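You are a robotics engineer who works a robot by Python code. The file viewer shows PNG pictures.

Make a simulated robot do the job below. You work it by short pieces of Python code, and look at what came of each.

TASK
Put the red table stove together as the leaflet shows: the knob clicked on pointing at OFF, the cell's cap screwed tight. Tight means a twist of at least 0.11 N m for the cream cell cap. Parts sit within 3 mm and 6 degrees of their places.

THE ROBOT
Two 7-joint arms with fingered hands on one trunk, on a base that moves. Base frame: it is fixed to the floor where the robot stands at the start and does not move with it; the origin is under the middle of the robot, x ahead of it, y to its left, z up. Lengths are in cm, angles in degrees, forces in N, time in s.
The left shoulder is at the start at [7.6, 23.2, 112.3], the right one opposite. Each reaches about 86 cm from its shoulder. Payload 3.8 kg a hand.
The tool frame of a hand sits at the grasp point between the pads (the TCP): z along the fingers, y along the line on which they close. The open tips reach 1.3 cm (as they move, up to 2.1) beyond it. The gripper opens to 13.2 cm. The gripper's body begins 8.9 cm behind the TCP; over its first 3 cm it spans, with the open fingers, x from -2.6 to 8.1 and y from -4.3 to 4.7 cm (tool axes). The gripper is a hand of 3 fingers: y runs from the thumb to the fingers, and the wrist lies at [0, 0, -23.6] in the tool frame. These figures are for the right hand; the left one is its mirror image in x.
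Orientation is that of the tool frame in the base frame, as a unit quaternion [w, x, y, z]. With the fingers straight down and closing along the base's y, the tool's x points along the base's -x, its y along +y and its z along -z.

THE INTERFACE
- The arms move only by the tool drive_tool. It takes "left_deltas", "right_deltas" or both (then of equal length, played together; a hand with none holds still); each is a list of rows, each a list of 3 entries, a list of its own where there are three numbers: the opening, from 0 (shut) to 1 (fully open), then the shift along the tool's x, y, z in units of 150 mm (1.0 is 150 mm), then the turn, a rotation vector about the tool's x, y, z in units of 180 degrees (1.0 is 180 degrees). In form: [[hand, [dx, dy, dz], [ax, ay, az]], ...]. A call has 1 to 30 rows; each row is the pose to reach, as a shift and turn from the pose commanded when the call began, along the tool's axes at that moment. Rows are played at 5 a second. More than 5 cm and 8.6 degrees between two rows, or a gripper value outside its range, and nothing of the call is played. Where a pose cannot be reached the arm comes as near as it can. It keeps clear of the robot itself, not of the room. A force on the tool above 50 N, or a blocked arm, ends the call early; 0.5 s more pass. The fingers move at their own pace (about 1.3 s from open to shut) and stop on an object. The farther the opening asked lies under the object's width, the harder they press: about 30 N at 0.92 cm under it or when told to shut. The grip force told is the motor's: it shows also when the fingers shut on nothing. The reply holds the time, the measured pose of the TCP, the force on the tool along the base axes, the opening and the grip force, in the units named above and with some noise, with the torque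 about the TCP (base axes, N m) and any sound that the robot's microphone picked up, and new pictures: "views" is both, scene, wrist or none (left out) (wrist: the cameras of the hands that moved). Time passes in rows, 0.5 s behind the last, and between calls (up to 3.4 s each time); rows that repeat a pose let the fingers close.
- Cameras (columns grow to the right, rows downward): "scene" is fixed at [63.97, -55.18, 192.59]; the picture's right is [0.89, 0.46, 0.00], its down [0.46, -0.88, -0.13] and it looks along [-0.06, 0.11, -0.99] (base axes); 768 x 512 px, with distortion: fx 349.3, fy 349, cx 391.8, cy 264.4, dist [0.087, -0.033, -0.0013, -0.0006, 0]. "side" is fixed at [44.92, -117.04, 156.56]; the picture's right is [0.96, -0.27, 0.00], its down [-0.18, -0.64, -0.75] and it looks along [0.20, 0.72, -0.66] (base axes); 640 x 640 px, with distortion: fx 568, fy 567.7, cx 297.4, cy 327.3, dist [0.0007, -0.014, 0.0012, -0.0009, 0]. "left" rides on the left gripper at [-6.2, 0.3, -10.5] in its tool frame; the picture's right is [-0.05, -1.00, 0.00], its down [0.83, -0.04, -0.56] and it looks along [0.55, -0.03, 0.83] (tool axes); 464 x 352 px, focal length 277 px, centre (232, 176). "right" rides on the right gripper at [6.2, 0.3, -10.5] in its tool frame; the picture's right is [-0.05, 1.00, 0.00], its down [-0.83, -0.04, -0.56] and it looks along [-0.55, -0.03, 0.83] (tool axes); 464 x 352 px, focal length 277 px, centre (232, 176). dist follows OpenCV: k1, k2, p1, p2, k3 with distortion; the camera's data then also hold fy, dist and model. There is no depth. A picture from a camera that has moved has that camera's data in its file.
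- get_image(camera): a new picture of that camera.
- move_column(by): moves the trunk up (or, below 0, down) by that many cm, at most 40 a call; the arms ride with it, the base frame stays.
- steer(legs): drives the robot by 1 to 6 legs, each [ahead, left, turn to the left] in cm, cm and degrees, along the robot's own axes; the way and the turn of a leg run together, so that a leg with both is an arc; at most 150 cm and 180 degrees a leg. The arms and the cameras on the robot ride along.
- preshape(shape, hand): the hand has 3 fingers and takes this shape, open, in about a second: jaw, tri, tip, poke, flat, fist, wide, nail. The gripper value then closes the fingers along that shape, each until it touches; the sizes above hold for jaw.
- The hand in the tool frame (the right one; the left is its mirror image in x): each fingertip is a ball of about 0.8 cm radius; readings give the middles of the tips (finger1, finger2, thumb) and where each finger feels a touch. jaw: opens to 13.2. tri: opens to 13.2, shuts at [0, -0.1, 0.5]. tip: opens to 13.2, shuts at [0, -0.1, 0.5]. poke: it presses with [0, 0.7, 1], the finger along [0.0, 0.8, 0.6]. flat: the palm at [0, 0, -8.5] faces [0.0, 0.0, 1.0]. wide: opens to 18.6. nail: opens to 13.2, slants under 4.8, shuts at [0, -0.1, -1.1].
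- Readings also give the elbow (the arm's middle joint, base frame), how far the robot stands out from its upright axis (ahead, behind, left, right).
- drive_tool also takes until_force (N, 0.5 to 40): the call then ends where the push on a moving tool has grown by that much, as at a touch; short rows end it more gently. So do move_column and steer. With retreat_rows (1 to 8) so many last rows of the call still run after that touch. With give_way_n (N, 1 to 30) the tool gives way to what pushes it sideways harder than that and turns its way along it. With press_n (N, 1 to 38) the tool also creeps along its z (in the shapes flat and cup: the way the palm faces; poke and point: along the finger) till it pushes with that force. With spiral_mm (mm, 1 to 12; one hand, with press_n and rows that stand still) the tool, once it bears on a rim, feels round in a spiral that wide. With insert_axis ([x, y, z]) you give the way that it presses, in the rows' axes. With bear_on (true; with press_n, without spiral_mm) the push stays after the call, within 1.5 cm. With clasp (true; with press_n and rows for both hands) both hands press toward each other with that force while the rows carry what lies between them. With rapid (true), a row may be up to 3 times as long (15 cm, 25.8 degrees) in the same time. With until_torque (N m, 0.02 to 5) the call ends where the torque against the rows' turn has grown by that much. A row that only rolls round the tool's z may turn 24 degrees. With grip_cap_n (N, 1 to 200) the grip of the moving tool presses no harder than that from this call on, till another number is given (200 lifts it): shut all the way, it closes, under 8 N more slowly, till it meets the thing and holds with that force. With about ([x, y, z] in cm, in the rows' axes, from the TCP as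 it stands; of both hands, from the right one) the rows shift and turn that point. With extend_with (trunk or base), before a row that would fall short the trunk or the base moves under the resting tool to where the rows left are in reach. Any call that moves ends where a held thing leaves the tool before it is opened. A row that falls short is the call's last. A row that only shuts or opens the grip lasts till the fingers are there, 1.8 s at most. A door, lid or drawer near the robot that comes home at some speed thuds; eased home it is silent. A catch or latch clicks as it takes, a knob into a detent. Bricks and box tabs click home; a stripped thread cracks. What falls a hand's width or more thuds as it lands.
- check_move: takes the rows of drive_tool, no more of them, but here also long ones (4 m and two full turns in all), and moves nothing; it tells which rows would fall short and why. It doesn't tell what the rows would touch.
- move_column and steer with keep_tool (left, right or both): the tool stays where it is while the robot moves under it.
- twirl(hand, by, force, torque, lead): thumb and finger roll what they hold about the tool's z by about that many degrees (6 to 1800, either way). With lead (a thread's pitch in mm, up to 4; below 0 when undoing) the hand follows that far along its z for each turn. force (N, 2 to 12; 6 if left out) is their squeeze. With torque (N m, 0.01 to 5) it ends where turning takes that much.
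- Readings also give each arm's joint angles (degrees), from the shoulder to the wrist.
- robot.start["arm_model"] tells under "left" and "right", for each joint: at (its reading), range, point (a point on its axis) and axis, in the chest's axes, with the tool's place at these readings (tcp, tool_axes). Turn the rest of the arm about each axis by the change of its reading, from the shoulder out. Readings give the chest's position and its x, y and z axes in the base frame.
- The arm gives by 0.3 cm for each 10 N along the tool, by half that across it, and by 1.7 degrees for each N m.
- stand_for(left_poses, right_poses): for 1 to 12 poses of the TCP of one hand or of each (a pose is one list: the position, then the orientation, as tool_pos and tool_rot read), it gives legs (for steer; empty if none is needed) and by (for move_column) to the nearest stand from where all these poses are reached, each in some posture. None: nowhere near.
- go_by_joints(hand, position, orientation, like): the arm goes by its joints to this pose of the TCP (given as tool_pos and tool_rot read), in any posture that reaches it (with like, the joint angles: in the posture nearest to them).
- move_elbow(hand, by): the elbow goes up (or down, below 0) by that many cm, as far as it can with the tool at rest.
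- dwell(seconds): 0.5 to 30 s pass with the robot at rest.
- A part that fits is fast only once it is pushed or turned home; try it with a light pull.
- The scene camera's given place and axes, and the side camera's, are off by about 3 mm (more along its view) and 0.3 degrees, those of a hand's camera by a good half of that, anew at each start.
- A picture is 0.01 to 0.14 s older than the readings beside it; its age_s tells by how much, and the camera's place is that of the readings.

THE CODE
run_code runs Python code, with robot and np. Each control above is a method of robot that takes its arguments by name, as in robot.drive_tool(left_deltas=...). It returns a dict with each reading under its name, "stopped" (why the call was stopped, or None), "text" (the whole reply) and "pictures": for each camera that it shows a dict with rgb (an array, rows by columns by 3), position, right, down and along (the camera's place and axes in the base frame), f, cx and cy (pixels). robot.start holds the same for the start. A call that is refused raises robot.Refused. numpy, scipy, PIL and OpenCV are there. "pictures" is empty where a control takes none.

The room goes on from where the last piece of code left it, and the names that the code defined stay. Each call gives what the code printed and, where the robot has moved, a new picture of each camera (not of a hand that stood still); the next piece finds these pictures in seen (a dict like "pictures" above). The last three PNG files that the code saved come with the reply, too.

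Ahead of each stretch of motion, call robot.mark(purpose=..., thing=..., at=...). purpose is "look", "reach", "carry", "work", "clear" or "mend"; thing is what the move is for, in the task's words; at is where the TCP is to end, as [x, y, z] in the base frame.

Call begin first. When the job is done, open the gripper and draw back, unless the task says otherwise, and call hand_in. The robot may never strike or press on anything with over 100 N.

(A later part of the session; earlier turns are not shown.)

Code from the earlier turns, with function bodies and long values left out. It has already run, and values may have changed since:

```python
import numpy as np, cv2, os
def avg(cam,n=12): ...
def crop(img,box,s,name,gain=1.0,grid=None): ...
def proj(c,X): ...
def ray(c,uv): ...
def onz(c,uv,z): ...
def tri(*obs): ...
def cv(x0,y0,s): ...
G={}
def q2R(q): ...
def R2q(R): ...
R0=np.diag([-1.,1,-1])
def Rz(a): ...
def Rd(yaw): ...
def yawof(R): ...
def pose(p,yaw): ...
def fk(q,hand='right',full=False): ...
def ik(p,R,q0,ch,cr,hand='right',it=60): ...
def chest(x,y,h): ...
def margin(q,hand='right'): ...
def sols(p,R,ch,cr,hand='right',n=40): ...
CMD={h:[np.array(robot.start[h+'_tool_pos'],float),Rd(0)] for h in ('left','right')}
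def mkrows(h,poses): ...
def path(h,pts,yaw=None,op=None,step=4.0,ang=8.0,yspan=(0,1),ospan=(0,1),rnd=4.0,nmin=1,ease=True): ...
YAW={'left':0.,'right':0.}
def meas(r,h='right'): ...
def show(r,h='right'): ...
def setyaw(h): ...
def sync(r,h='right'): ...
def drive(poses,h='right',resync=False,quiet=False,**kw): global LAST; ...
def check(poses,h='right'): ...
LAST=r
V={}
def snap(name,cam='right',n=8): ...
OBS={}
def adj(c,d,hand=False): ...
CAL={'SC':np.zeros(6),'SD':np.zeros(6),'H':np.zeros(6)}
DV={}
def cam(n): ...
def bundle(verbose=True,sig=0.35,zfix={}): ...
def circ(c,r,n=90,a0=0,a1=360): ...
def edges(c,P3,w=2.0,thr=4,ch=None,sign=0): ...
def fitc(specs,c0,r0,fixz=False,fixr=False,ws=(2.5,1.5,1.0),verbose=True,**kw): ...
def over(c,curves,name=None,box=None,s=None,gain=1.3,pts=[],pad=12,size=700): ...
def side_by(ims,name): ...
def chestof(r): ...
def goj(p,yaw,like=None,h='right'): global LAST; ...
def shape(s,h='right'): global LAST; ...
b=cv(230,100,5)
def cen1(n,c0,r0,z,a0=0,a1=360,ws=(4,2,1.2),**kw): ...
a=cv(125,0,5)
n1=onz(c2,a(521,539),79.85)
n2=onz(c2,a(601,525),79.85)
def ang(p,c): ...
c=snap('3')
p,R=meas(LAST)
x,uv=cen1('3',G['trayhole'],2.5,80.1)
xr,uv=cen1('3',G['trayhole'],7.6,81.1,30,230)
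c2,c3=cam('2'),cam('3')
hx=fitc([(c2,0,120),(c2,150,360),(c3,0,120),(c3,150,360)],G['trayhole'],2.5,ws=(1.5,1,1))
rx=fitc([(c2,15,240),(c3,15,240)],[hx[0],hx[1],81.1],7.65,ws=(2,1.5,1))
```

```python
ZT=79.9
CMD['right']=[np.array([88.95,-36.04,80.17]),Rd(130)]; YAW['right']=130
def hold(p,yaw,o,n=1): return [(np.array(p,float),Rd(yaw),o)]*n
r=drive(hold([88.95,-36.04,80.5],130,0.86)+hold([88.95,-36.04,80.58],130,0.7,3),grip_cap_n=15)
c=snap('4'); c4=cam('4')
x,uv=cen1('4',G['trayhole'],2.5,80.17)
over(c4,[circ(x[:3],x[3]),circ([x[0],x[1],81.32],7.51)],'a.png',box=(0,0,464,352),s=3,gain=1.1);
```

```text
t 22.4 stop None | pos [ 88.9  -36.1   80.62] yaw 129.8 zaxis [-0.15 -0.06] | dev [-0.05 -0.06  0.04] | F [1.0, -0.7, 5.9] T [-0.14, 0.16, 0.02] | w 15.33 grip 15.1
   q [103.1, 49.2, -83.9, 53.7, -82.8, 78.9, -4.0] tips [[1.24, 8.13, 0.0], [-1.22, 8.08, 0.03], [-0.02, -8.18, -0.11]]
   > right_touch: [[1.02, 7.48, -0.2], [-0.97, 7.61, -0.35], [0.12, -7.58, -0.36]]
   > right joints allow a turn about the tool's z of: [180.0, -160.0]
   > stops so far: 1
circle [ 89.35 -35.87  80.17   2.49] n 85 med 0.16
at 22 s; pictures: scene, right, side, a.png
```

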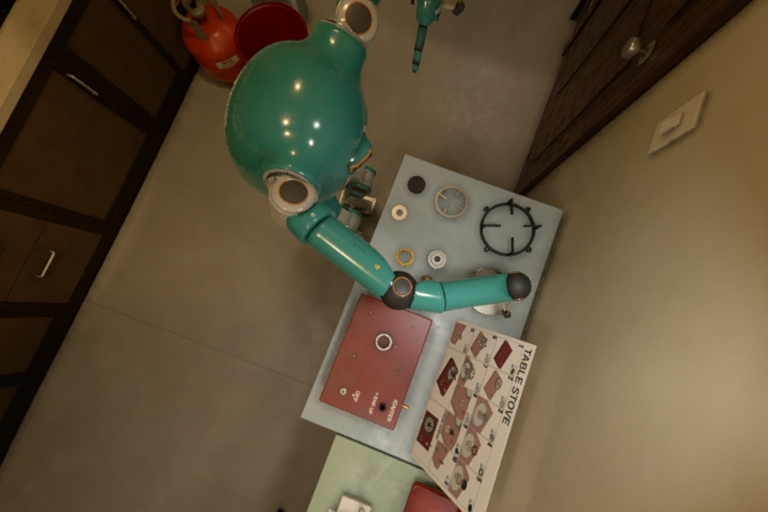

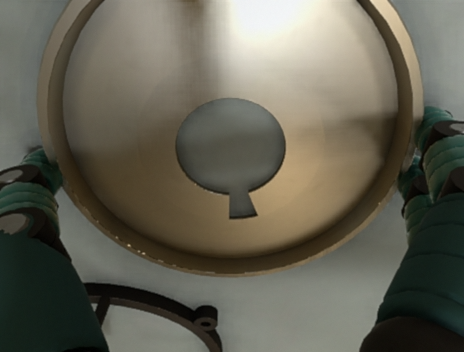

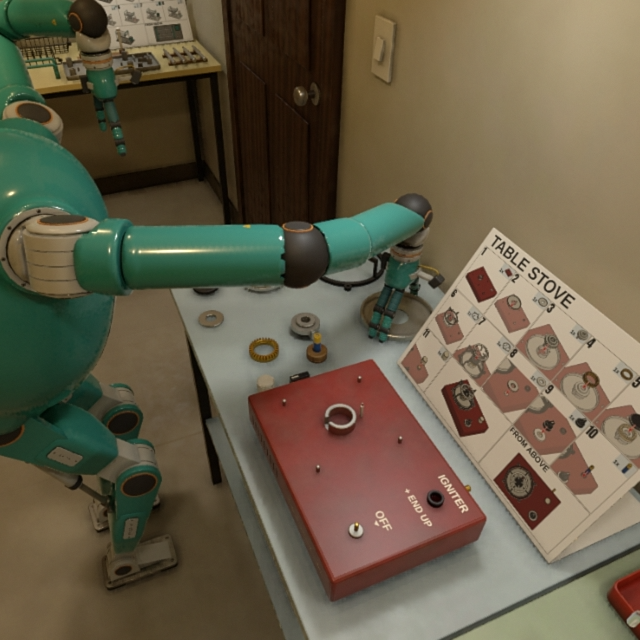

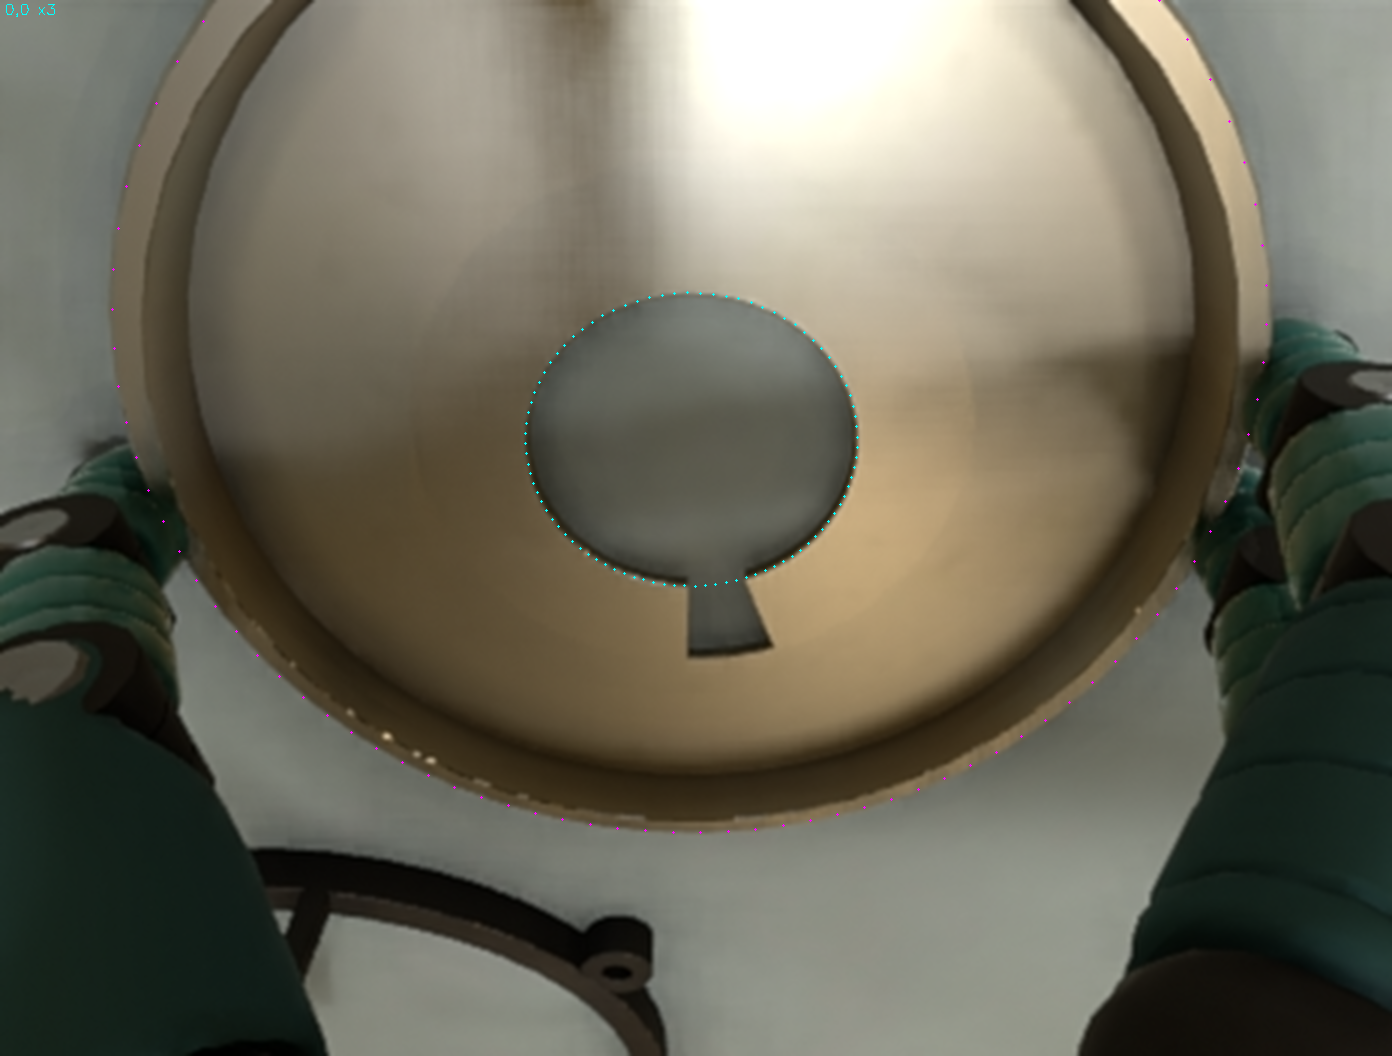

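```python
for n in '01234':
    c=V[n]; p,R=meas(c['r']); A=np.stack([c['right'],c['down'],c['along']],1)
    print(n,R.T@(c['position']-p),(R.T@A).ravel()*100)
print(LAST['text'])
```

```text
0 [  5.98   0.4  -10.54] [ -5.15 -83.15 -55.31  99.87  -4.19  -2.99   0.17 -55.39  83.26]
1 [  6.16   0.37 -10.57] [ -5.21 -83.08 -55.43  99.86  -4.35  -2.86  -0.04 -55.5   83.18]
2 [  6.28   0.33 -10.44] [ -5.08 -82.96 -55.59  99.87  -4.22  -2.83   0.   -55.67  83.07]
3 [  6.3    0.37 -10.54] [ -5.25 -82.95 -55.59  99.86  -4.37  -2.91  -0.02 -55.66  83.08]
4 [  6.24  -0.07 -10.55] [ -4.99 -83.09 -55.41  99.87  -4.12  -2.82   0.06 -55.48  83.2 ]
time_s: 22.4
left_tool_pos: [39.09, 11.45, 104.99]
left_tool_rot: [0.0, -0.084, 0.997, -0.001]
left_contact_force: [-0.3, 0.5, 1.4]
left_mean force: [-0.33, 0.33, 0.07]
left_wrist_torque: [0.01, -0.01, -0.02]
left_width: 13.19
left_finger_force: 0.0
left_shape: jaw
left_fingertips: [[-1.14, 7.35, 0.56], [1.29, 7.41, 0.5], [-0.01, -7.53, 0.38]]
left_joint angles: [94.1, 121.9, -31.8, 143.8, -44.0, 95.4, -33.7]
left_elbow: [17.44, 31.3, 123.65]
right_tool_pos: [88.9, -36.1, 80.62]
right_tool_rot: [0.001, 0.906, -0.424, -0.001]
right_contact_force: [1.0, -0.7, 5.9]
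right_mean force: [0.27, -0.13, 4.99]
right_wrist_torque: [-0.14, 0.16, 0.02]
right_width: 15.33
right_finger_force: 15.1
right_shape: wide
right_fingertips: [[1.24, 8.13, 0.0], [-1.22, 8.08, 0.03], [-0.02, -8.18, -0.11]]
right_touch: [[1.02, 7.48, -0.2], [-0.97, 7.61, -0.35], [0.12, -7.58, -0.36]]
right_joint angles: [103.1, 49.2, -83.9, 53.7, -82.8, 78.9, -4.0]
right_elbow: [63.5, -50.67, 109.66]
right joints allow a turn about the tool's z of: [180.0, -160.0]
trunk travel left (down, up): [-40.3, 7.9]
robot x, y, heading: [20.39, -21.93, 9.3]
stands out: [74.0, 28.0, 60.8, 42.5]
chest position: [23.59, -21.41, 110.38]
chest axes: [[0.9049, 0.1509, -0.398], [-0.1646, 0.9864, -0.0002], [0.3925, 0.0657, 0.9174]]
stops so far: 1
at 22 s; pictures: none, as the robot has not moved
```

```python
Am=np.mean([meas(V[n]['r'])[1].T@np.stack([V[n]['right'],V[n]['down'],V[n]['along']],1) for n in '01234'],0); U,_,Vt=np.linalg.svd(Am); Am=U@Vt
Pm=np.array([6.2,0.3,-10.52])
def mounted(c,p,R):
    c=dict(c); c['position']=p+R@Pm; A=R@Am; c['right'],c['down'],c['along']=A[:,0],A[:,1],A[:,2]; return c
def cam(n): 
    if n.startswith('SC'): return adj(V[n],CAL['SC'])
    if n.startswith('SD'): return adj(V[n],CAL['SD'])
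    return adj(mounted(V[n],*meas(V[n]['r'])),CAL['H']+DV.get(n,np.zeros(6)))
def toolcam(n):  # the camera in the tool frame, turned so that z is up (x = -tool x, y = tool y, z = -tool z)
    return adj(mounted(V[n],np.zeros(3),R0),CAL['H'])
PN,AN=0.05,0.08
OBS['eyeB']['4']=(617/3,971/3)
bundle(zfix={'trayhole':(80.15,0.1)})
robot.mark(purpose='carry',thing='drip tray',at=[66.54,-64.89,87.9])
pl=path('right',[[88.95,-36.04,92],[76,-43,96],[66.54,-64.89,96],[66.54,-64.89,92.8]],yaw=0,yspan=(0.15,0.92),rnd=8,step=3.5)
check(pl);
```

```text
blackcap [ 52.6  -15.55  81.09] {'SD': 0.1, 'SC': 0.2, '0': 0.2, '2': 0.1}
bezel [ 51.94 -26.44  80.44] {'SD': 0.2, 'SC': 0.3, '0': 0.1, '2': 0.3}
burner [ 69.73 -34.9   82.96] {'SD': 0.1, 'SC': 0.2, '0': 0.2, '1': 0.2, '2': 0.2}
celltop [ 69.75 -42.56  85.4 ] {'SD': 0.5, 'SC': 0.1, '0': 0.3, '1': 0.4, '2': 0.1}
capcream [ 58.4  -48.48  82.41] {'SD': 0.0, 'SC': 0.2, '0': 0.2, '1': 0.2}
knobmark [ 63.56 -49.28  82.77] {'SD': 0.2, 'SC': 0.1, '0': 0.3, '1': 0.2}
trayhole [ 88.93 -36.07  80.16] {'SD': 0.1, 'SC': 0.4, '0': 0.3, '1': 0.4, '2': 0.2, '3': 0.0}
eyeA [ 76.6  -12.38  80.85] {'SD': 0.3, 'SC': 0.2, '0': 0.1, '2': 0.4}
eyeB [ 82.52 -24.23  80.78] {'SD': 0.1, 'SC': 0.2, '0': 0.5, '1': 0.4, '2': 0.4, '3': 0.3, '4': 0.4}
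eyeC [ 94.48 -18.23  80.7 ] {'SD': 0.1, 'SC': 0.3, '2': 0.1}
eyeD [88.56 -6.37 80.83] {'SD': 0.3, 'SC': 0.0, '2': 0.2}
pin1 [ 59.14 -59.04  88.43] {'SD': 0.1, 'SC': 0.3, '1': 0.2}
pin2 [ 72.36 -57.5   88.41] {'SD': 0.1, 'SC': 0.1, '1': 0.1}
pin3 [ 73.9  -70.72  88.4 ] {'SD': 0.1, 'SC': 0.1, '1': 0.3}
pin4 [ 60.64 -72.27  88.42] {'SD': 0.0, 'SC': 0.2, '1': 0.1}
collar [ 66.5  -64.89  89.06] {'SD': 0.1, 'SC': 0.1, '1': 0.2}
electrode [ 70.08 -64.49  90.35] {'SD': 0.2, 'SC': 0.2, '1': 0.1}
stemtop [ 62.7  -82.32  88.91] {'SD': 0.1, 'SC': 0.3}
boss [ 62.63 -82.51  87.76] {'SD': 0.1, 'SC': 0.2}
tube [ 74.58 -81.1   88.01] {'SD': 0.1, 'SC': 0.2}
{'SC': array([-0.05,  0.09, -0.04, -0.2 ,  0.07, -0.03]), 'SD': array([ 0.17,  0.06,  0.14, -0.03, -0.07,  0.02]), 'H': array([-0.07, -0.  , -0.02, -0.16,  0.2 ,  0.18])} {'0': array([ 0.  ,  0.02, -0.  , -0.06,  0.01,  0.02]), '1': array([-0.  , -0.02, -0.02,  0.01,  0.01, -0.02]), '2': array([ 0.02,  0.01,  0.02, -0.  ,  0.03,  0.02]), '3': array([ 0.03, -0.04,  0.02,  0.05,  0.03, -0.01]), '4': array([-0.07,  0.02, -0.02, -0.03, -0.05,  0.02])}
22 rows: every row is in reach
right fingertips at the last pose, as now bent (base frame): [[65.3, -56.8, 92.6], [67.7, -56.8, 92.6], [66.5, -73.1, 92.7]]
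at 22 s; pictures: scene, side
```

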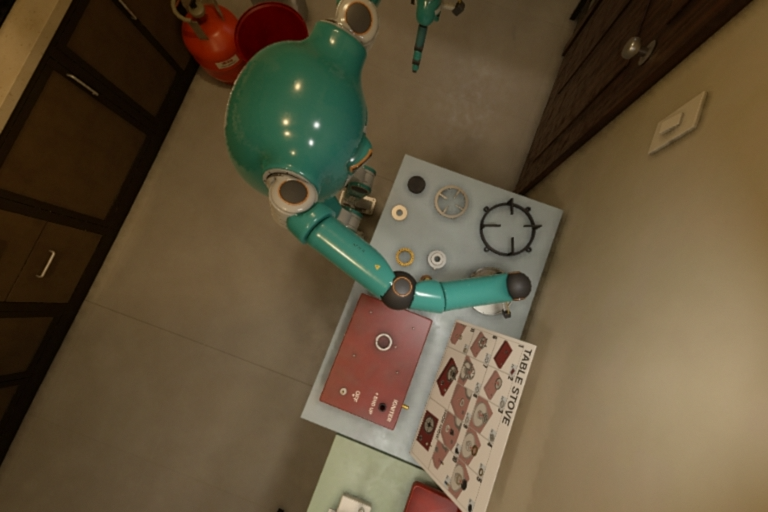

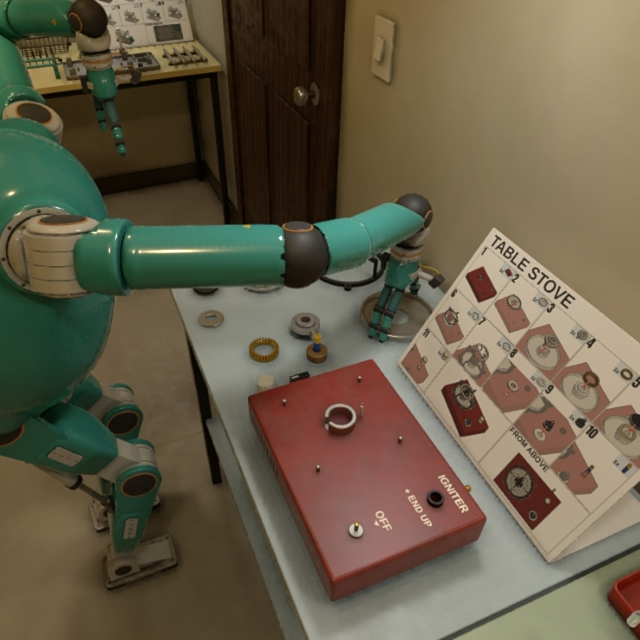

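```python
pl=path('right',[[88.95,-36.04,92],[76,-43,96],[66.5,-64.89,96],[66.5,-64.89,92.2]],yaw=0,yspan=(0.15,0.92),rnd=8,step=3.2)
r=drive(pl)
c=snap('5'); c5=cam('5'); V['SD5']=avg('side',6); sd5=cam('SD5')
p,R=meas(r)
x,uv=cen1('5',p,2.49,p[2]-0.45)
cur=[circ(x[:3],x[3]),circ([x[0],x[1],x[2]+1.15],7.51),circ(G['collar'],2.35)]
over(c5,cur,'a.png',box=(0,0,464,352),s=3,gain=1.1,pts=[G['electrode']]+[G['pin%d'%i] for i in (1,2,3,4)]);
over(sd5,cur,'b.png',size=1000);
```

```text
t 23.6 stop stopped in row 4 (right hand): the held thing left the tool; the commanded pose is now the measured one | pos [ 89.03 -36.12  84.58] yaw 129.8 zaxis [-0.1   0.05] | dev [22.53 28.77 -7.62] | F [-0.8, -0.1, 0.3] T [0.01, -0.05, 0.0] | w 12.56 grip 14.6
   q [106.1, 51.5, -82.8, 56.0, -82.3, 82.6, -3.1] tips [[1.15, 6.55, 0.87], [-1.2, 6.58, 0.81], [-0.01, -6.61, 0.63]]
   > right joints allow a turn about the tool's z of: [170.0, -170.0]
   > stops so far: 1
   > stopped in row 4 (right hand): the held thing left the tool; the commanded pose is now the measured one
circle [ 88.98 -35.82  84.13   2.6 ] n 14 med 0.39
at 24 s; pictures: scene, right, side, a.png, b.png
```

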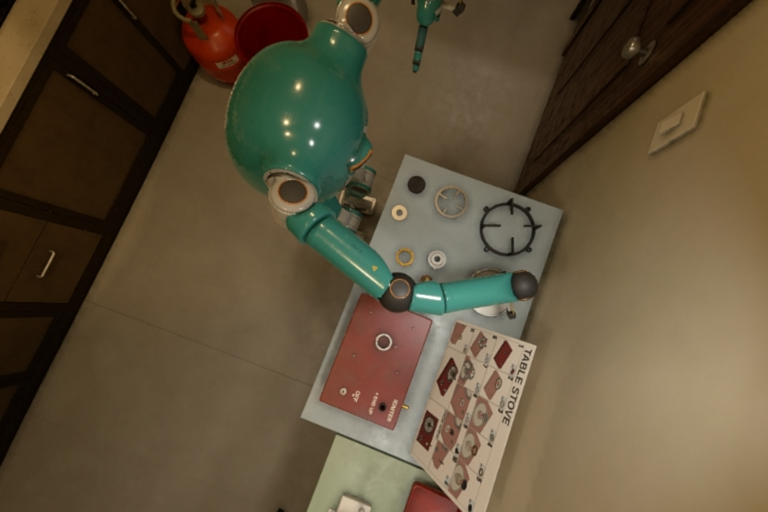

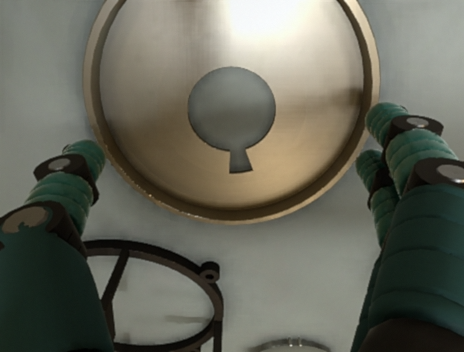

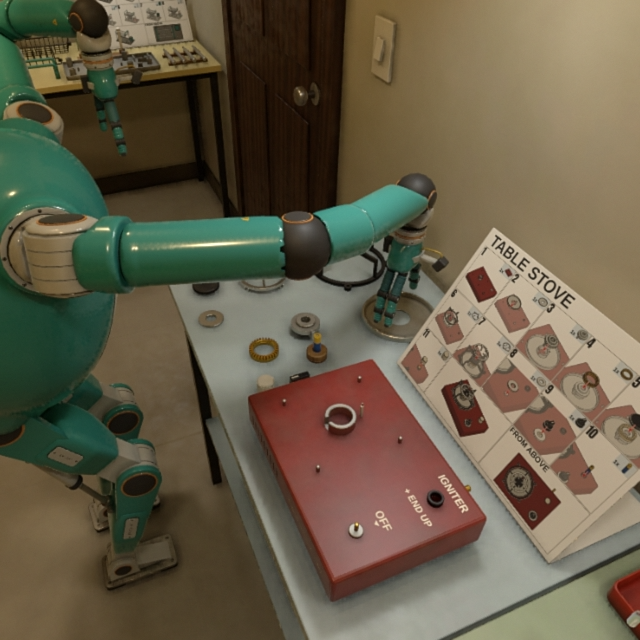

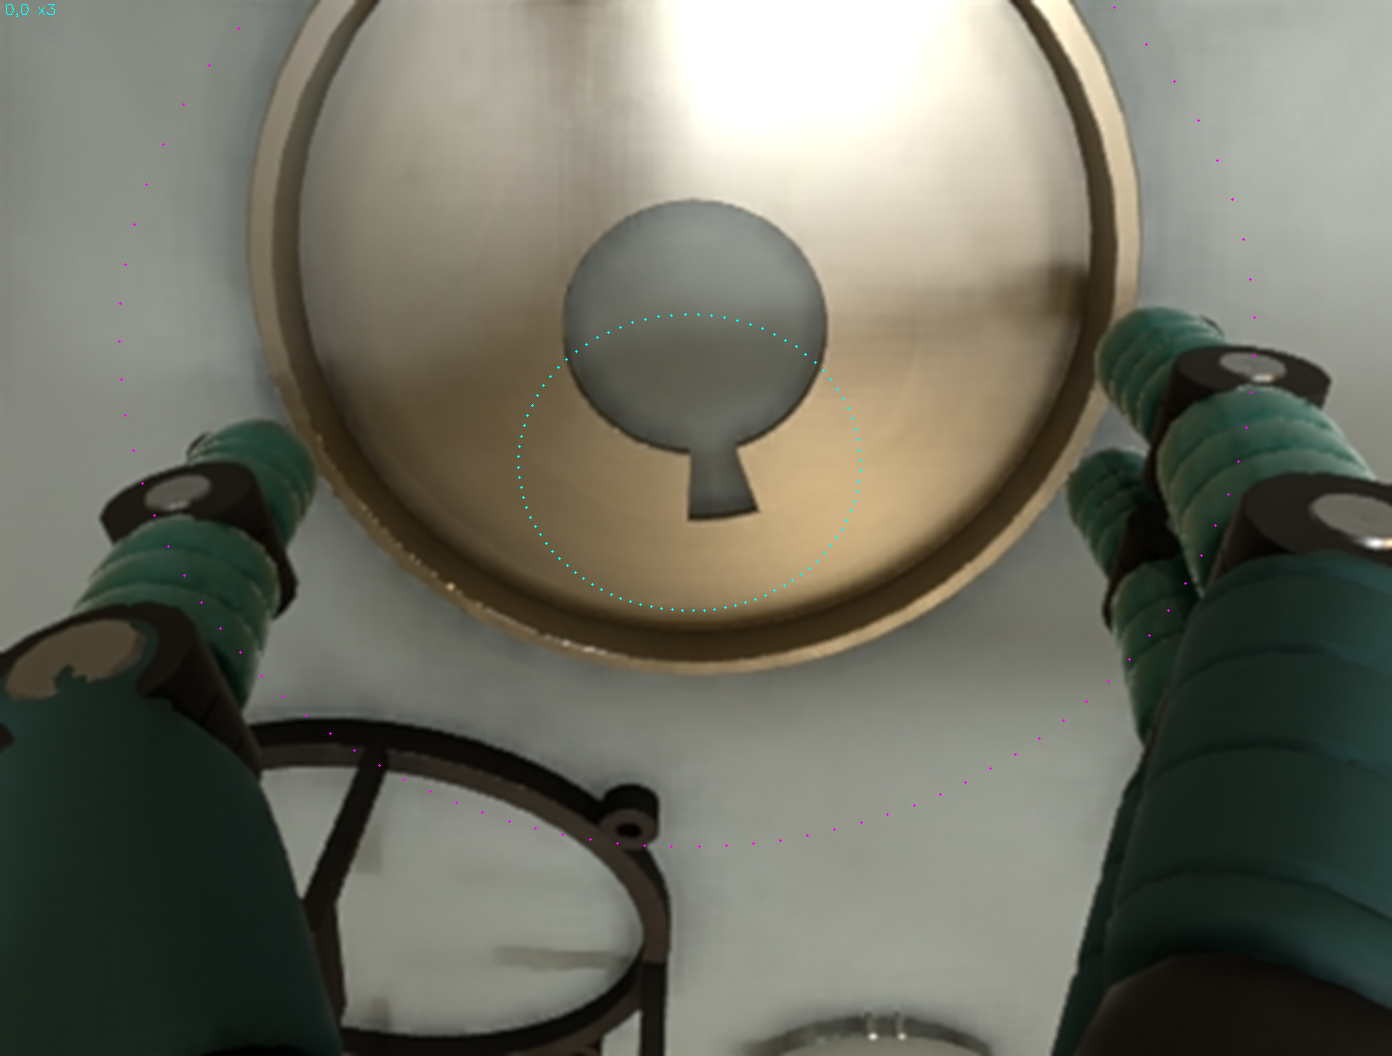

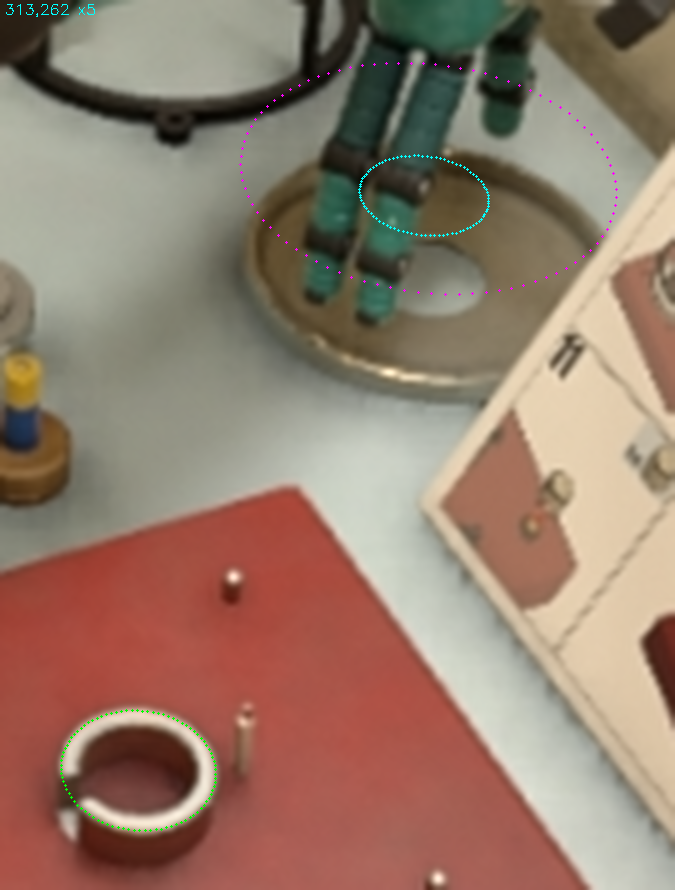

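```python
x,uv=cen1('5',G['trayhole'],2.49,80.16)
a=cv(0,0,3); print(ang(onz(c5,a(688,520),80.16),x),ang(onz(c5,a(760,512),80.16),x))
tp=x[:2].copy()
robot.mark(purpose='mend',thing='drip tray',at=[float(tp[0]),float(tp[1]),80.9])
CMD['right'][1]=Rd(130); YAW['right']=130
pl=hold([tp[0],tp[1],84.3],130,0.92)+hold([tp[0],tp[1],83.8],130,0.92)+hold([tp[0],tp[1],83.1],130,0.92)+hold([tp[0],tp[1],82.2],130,0.92)+hold([tp[0],tp[1],81.4],130,0.92)+hold([tp[0],tp[1],80.9],130,0.92)
r=drive(pl,grip_cap_n=30)
```

```text
circle [ 89.34 -36.46  80.16   2.49] n 86 med 0.07
(124.73592893472875, 4.091059147533324) (146.5264610682171, 4.129484294648835)
t 25.2 stop None | pos [ 89.14 -36.39  80.89] yaw 129.8 zaxis [-0.1   0.05] | dev [-0.2   0.07 -0.01] | F [0.2, 0.2, -0.8] T [0.0, 0.0, -0.05] | w 17.01 grip 0.1
   q [102.9, 49.5, -83.2, 53.2, -83.2, 79.3, -4.7] tips [[1.23, 9.26, -0.72], [-1.26, 9.31, -0.69], [0.06, -9.51, -0.9]]
   > right joints allow a turn about the tool's z of: [180.0, -160.0]
   > stops so far: 1
at 25 s; pictures: scene, right, side
```

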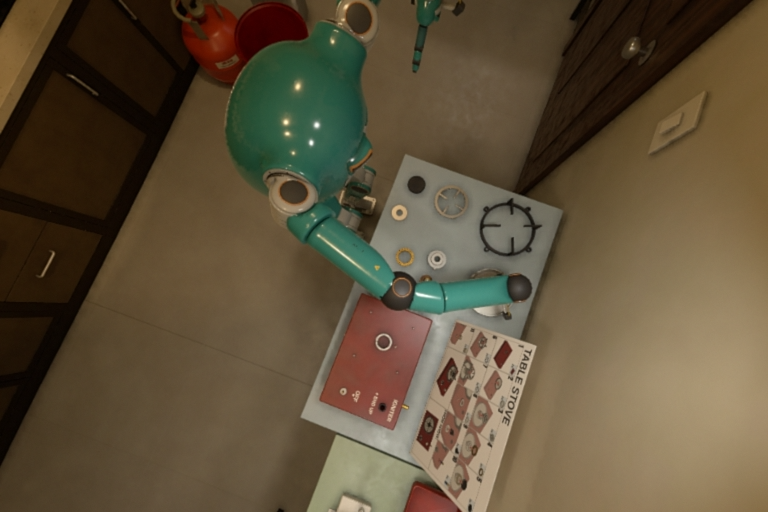

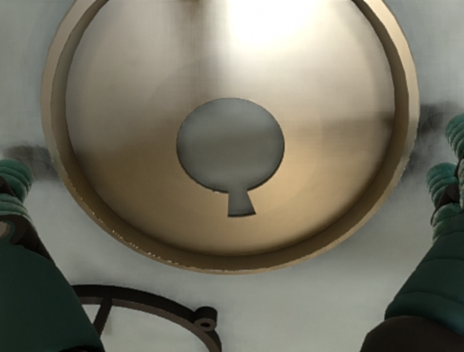

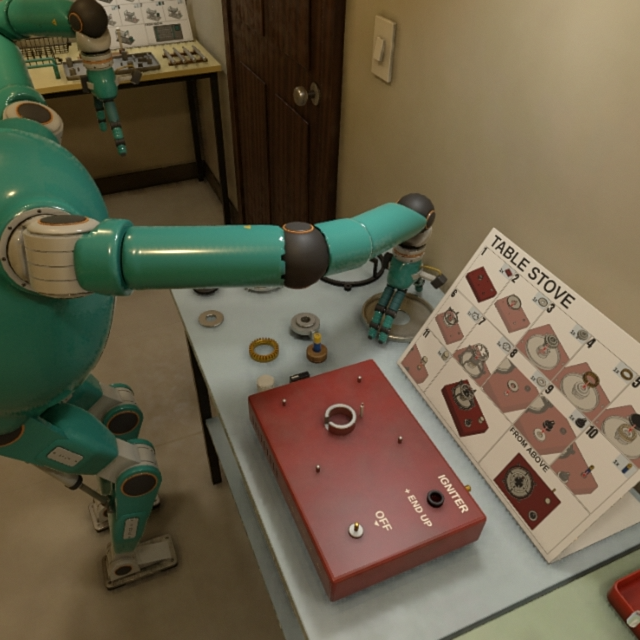

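```python
CMD['right']=[np.array([89.14,-36.39,80.89]),Rd(130)]
r=drive(hold([tp[0],tp[1],80.87],130,0.86)+hold([tp[0],tp[1],80.87],130,0.7,3),grip_cap_n=30)
print(r.get('right_mean force'))
c=snap('6')
```

```text
t 26.6 stop None | pos [ 89.48 -36.39  81.07] yaw 129.9 zaxis [-0.06  0.15] | dev [0.14 0.07 0.2 ] | F [-0.4, 0.2, 2.7] T [-0.01, 0.01, -0.02] | w 14.36 grip 29.2
   q [103.0, 49.4, -83.1, 52.8, -83.1, 79.4, -5.0] tips [[1.26, 7.99, 0.15], [-1.15, 8.11, 0.03], [0.0, -8.03, 0.15]]
   > right_touch: [[1.07, 7.4, -0.3], [-0.98, 7.51, -0.29], [0.18, -7.39, -0.23]]
   > right joints allow a turn about the tool's z of: [180.0, -160.0]
   > stops so far: 1
[-0.33, 0.16, 2.64]
at 27 s; pictures: scene, right, side
```

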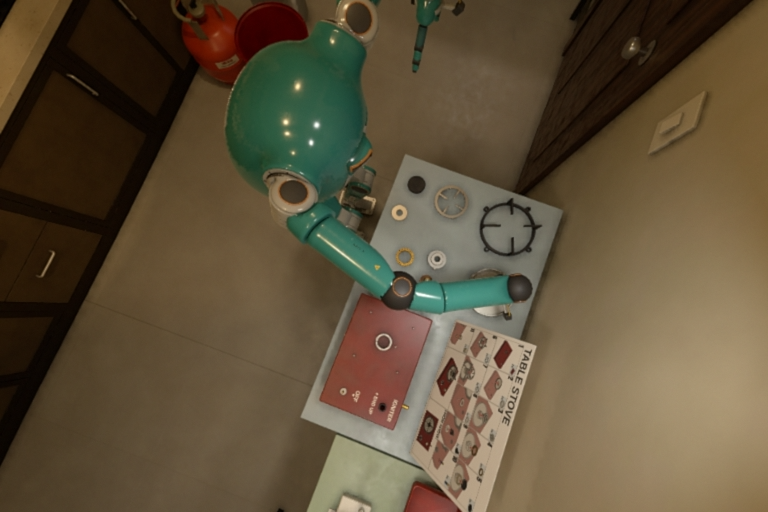

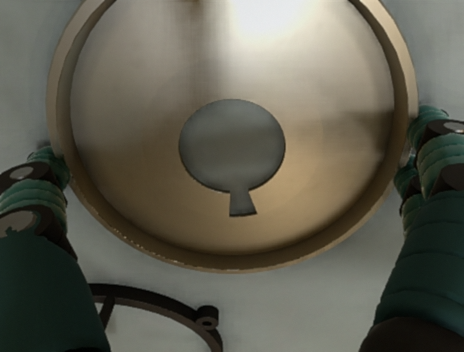

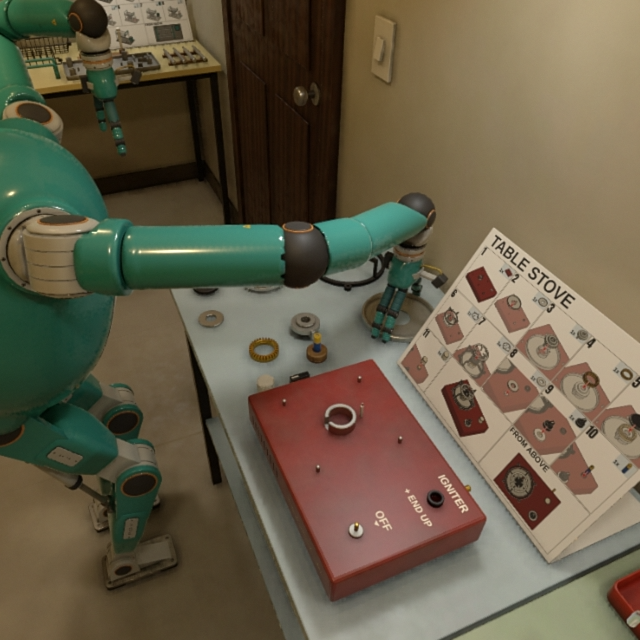

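```python
pl=[(np.array([tp[0],tp[1],z]),Rd(130),0.7) for z in (81.0,81.2,81.45,81.75,82.1,82.1)]
r=drive(pl); print(r.get('right_mean force'))
c=snap('7'); V['SD7']=avg('side',6)
crop(V['SD7']['f32'],(340,230,450,350),9,'a.png',1.4);
side_by([crop(V[n]['f32'],(0,60,464,300),3,'b.png',1.5) for n in '7'],'b.png')
```

```text
t 28.0 stop None | pos [ 89.52 -36.47  82.22] yaw 129.9 zaxis [-0.1   0.05] | dev [ 0.18 -0.01  0.12] | F [0.0, -0.1, -1.2] T [-0.01, 0.02, 0.0] | w 14.26 grip 30.1
   q [103.9, 49.7, -82.9, 52.8, -82.9, 80.5, -5.1] tips [[1.26, 7.99, 0.15], [-1.15, 8.11, 0.03], [0.0, -8.03, 0.15]]
   > right_touch: [[1.14, 7.38, -0.26], [-1.03, 7.53, -0.23], [0.1, -7.44, -0.17]]
   > right joints allow a turn about the tool's z of: [180.0, -160.0]
   > stops so far: 1
None
at 28 s; pictures: scene, right, side, a.png, b.png
```

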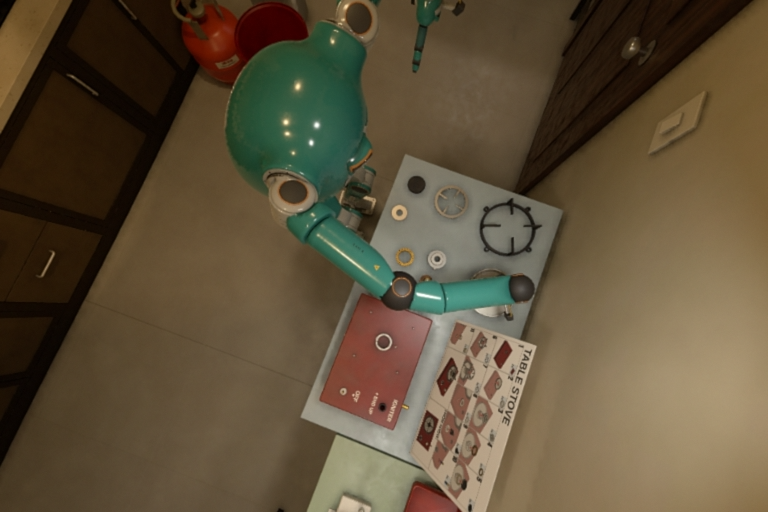

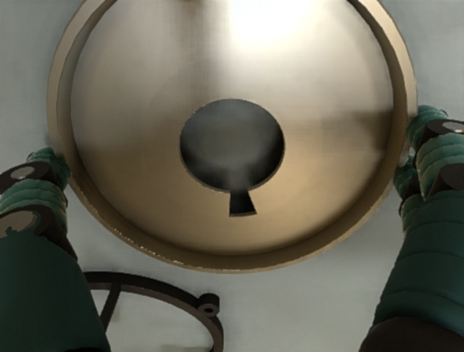

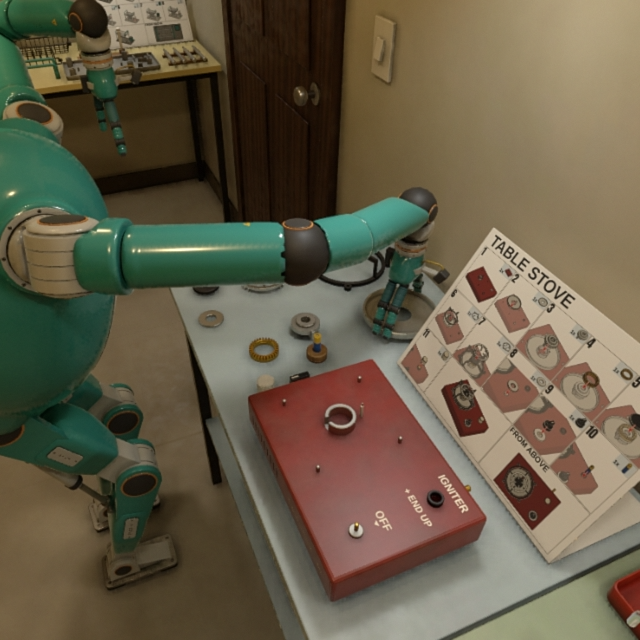

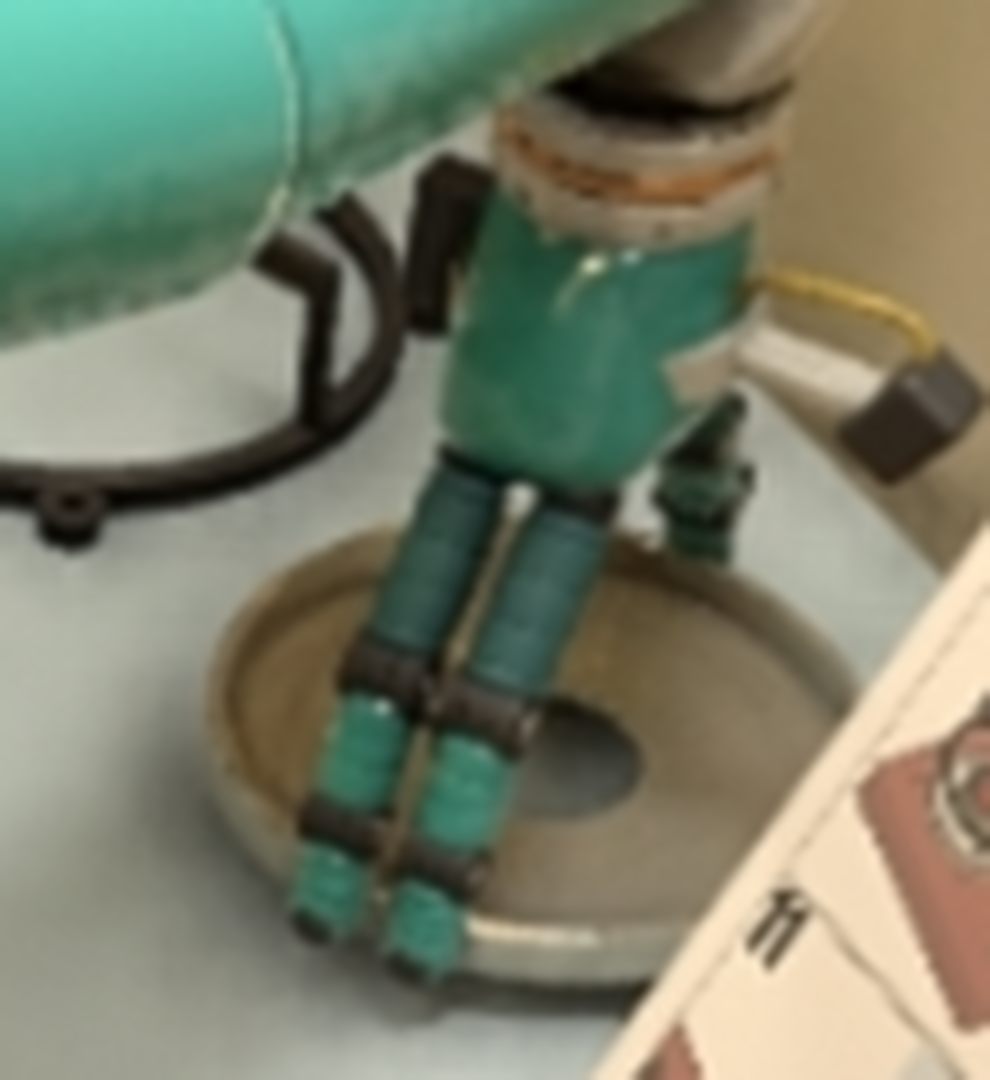

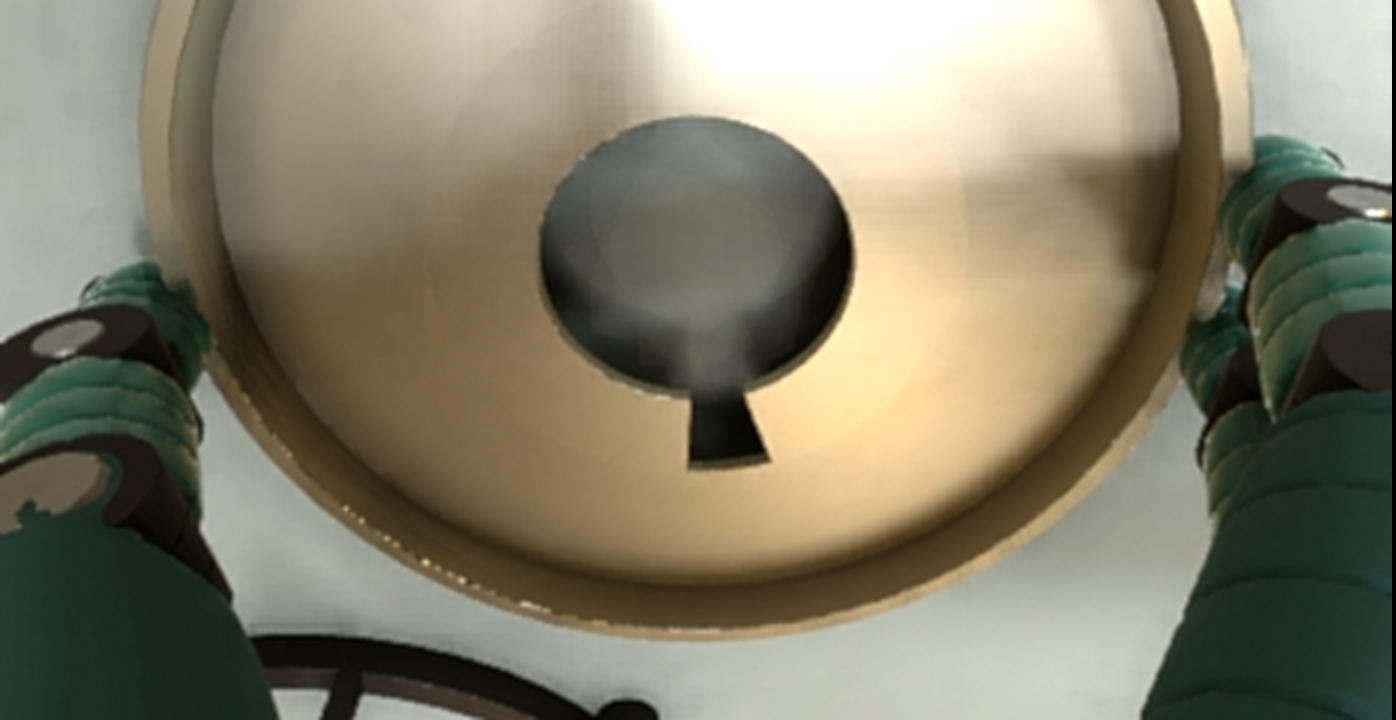

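```python
CMD['right'][0]=np.array([89.5,-36.45,82.2])
robot.mark(purpose='carry',thing='drip tray',at=[66.5,-64.89,88.3])
pl=path('right',[[89.5,-36.45,91],[76,-43,95],[66.5,-64.89,95],[66.5,-64.89,92.4]],yaw=0.9,yspan=(0.15,0.92),rnd=8,step=3.2)
r=drive(pl)
c=snap('8'); c8=cam('8'); V['SD8']=avg('side',6); sd8=cam('SD8')
p,R=meas(r)
x,uv=cen1('8',p,2.49,p[2]-0.95)
cur=[circ(x[:3],x[3]),circ([x[0],x[1],x[2]+1.15],7.51),circ(G['collar'],2.35)]
over(c8,cur,'a.png',box=(0,0,464,352),s=3,gain=1.1,pts=[G['electrode']]+[G['pin%d'%i] for i in (1,2,3,4)]);
over(sd8,cur,'b.png',size=1000);
```

```text
t 32.6 stop None | pos [ 66.29 -64.94  92.55] yaw 0.8 zaxis [-0.12  0.11] | dev [-0.21 -0.05  0.15] | F [0.8, 0.3, -2.2] T [0.01, 0.03, 0.0] | w 14.22 grip 30.0
   q [104.0, 117.2, -86.7, 109.6, -74.8, 80.5, 113.1] tips [[1.26, 7.99, 0.15], [-1.15, 8.11, 0.03], [0.0, -8.03, 0.15]]
   > right_touch: [[1.09, 7.42, -0.2], [-1.0, 7.5, -0.17], [0.09, -7.46, -0.15]]
   > right joints allow a turn about the tool's z of: [60.0, -280.0]
   > stops so far: 1
circle [ 66.35 -65.    91.6    2.49] n 87 med 0.17
at 33 s; pictures: scene, right, side, a.png, b.png
```

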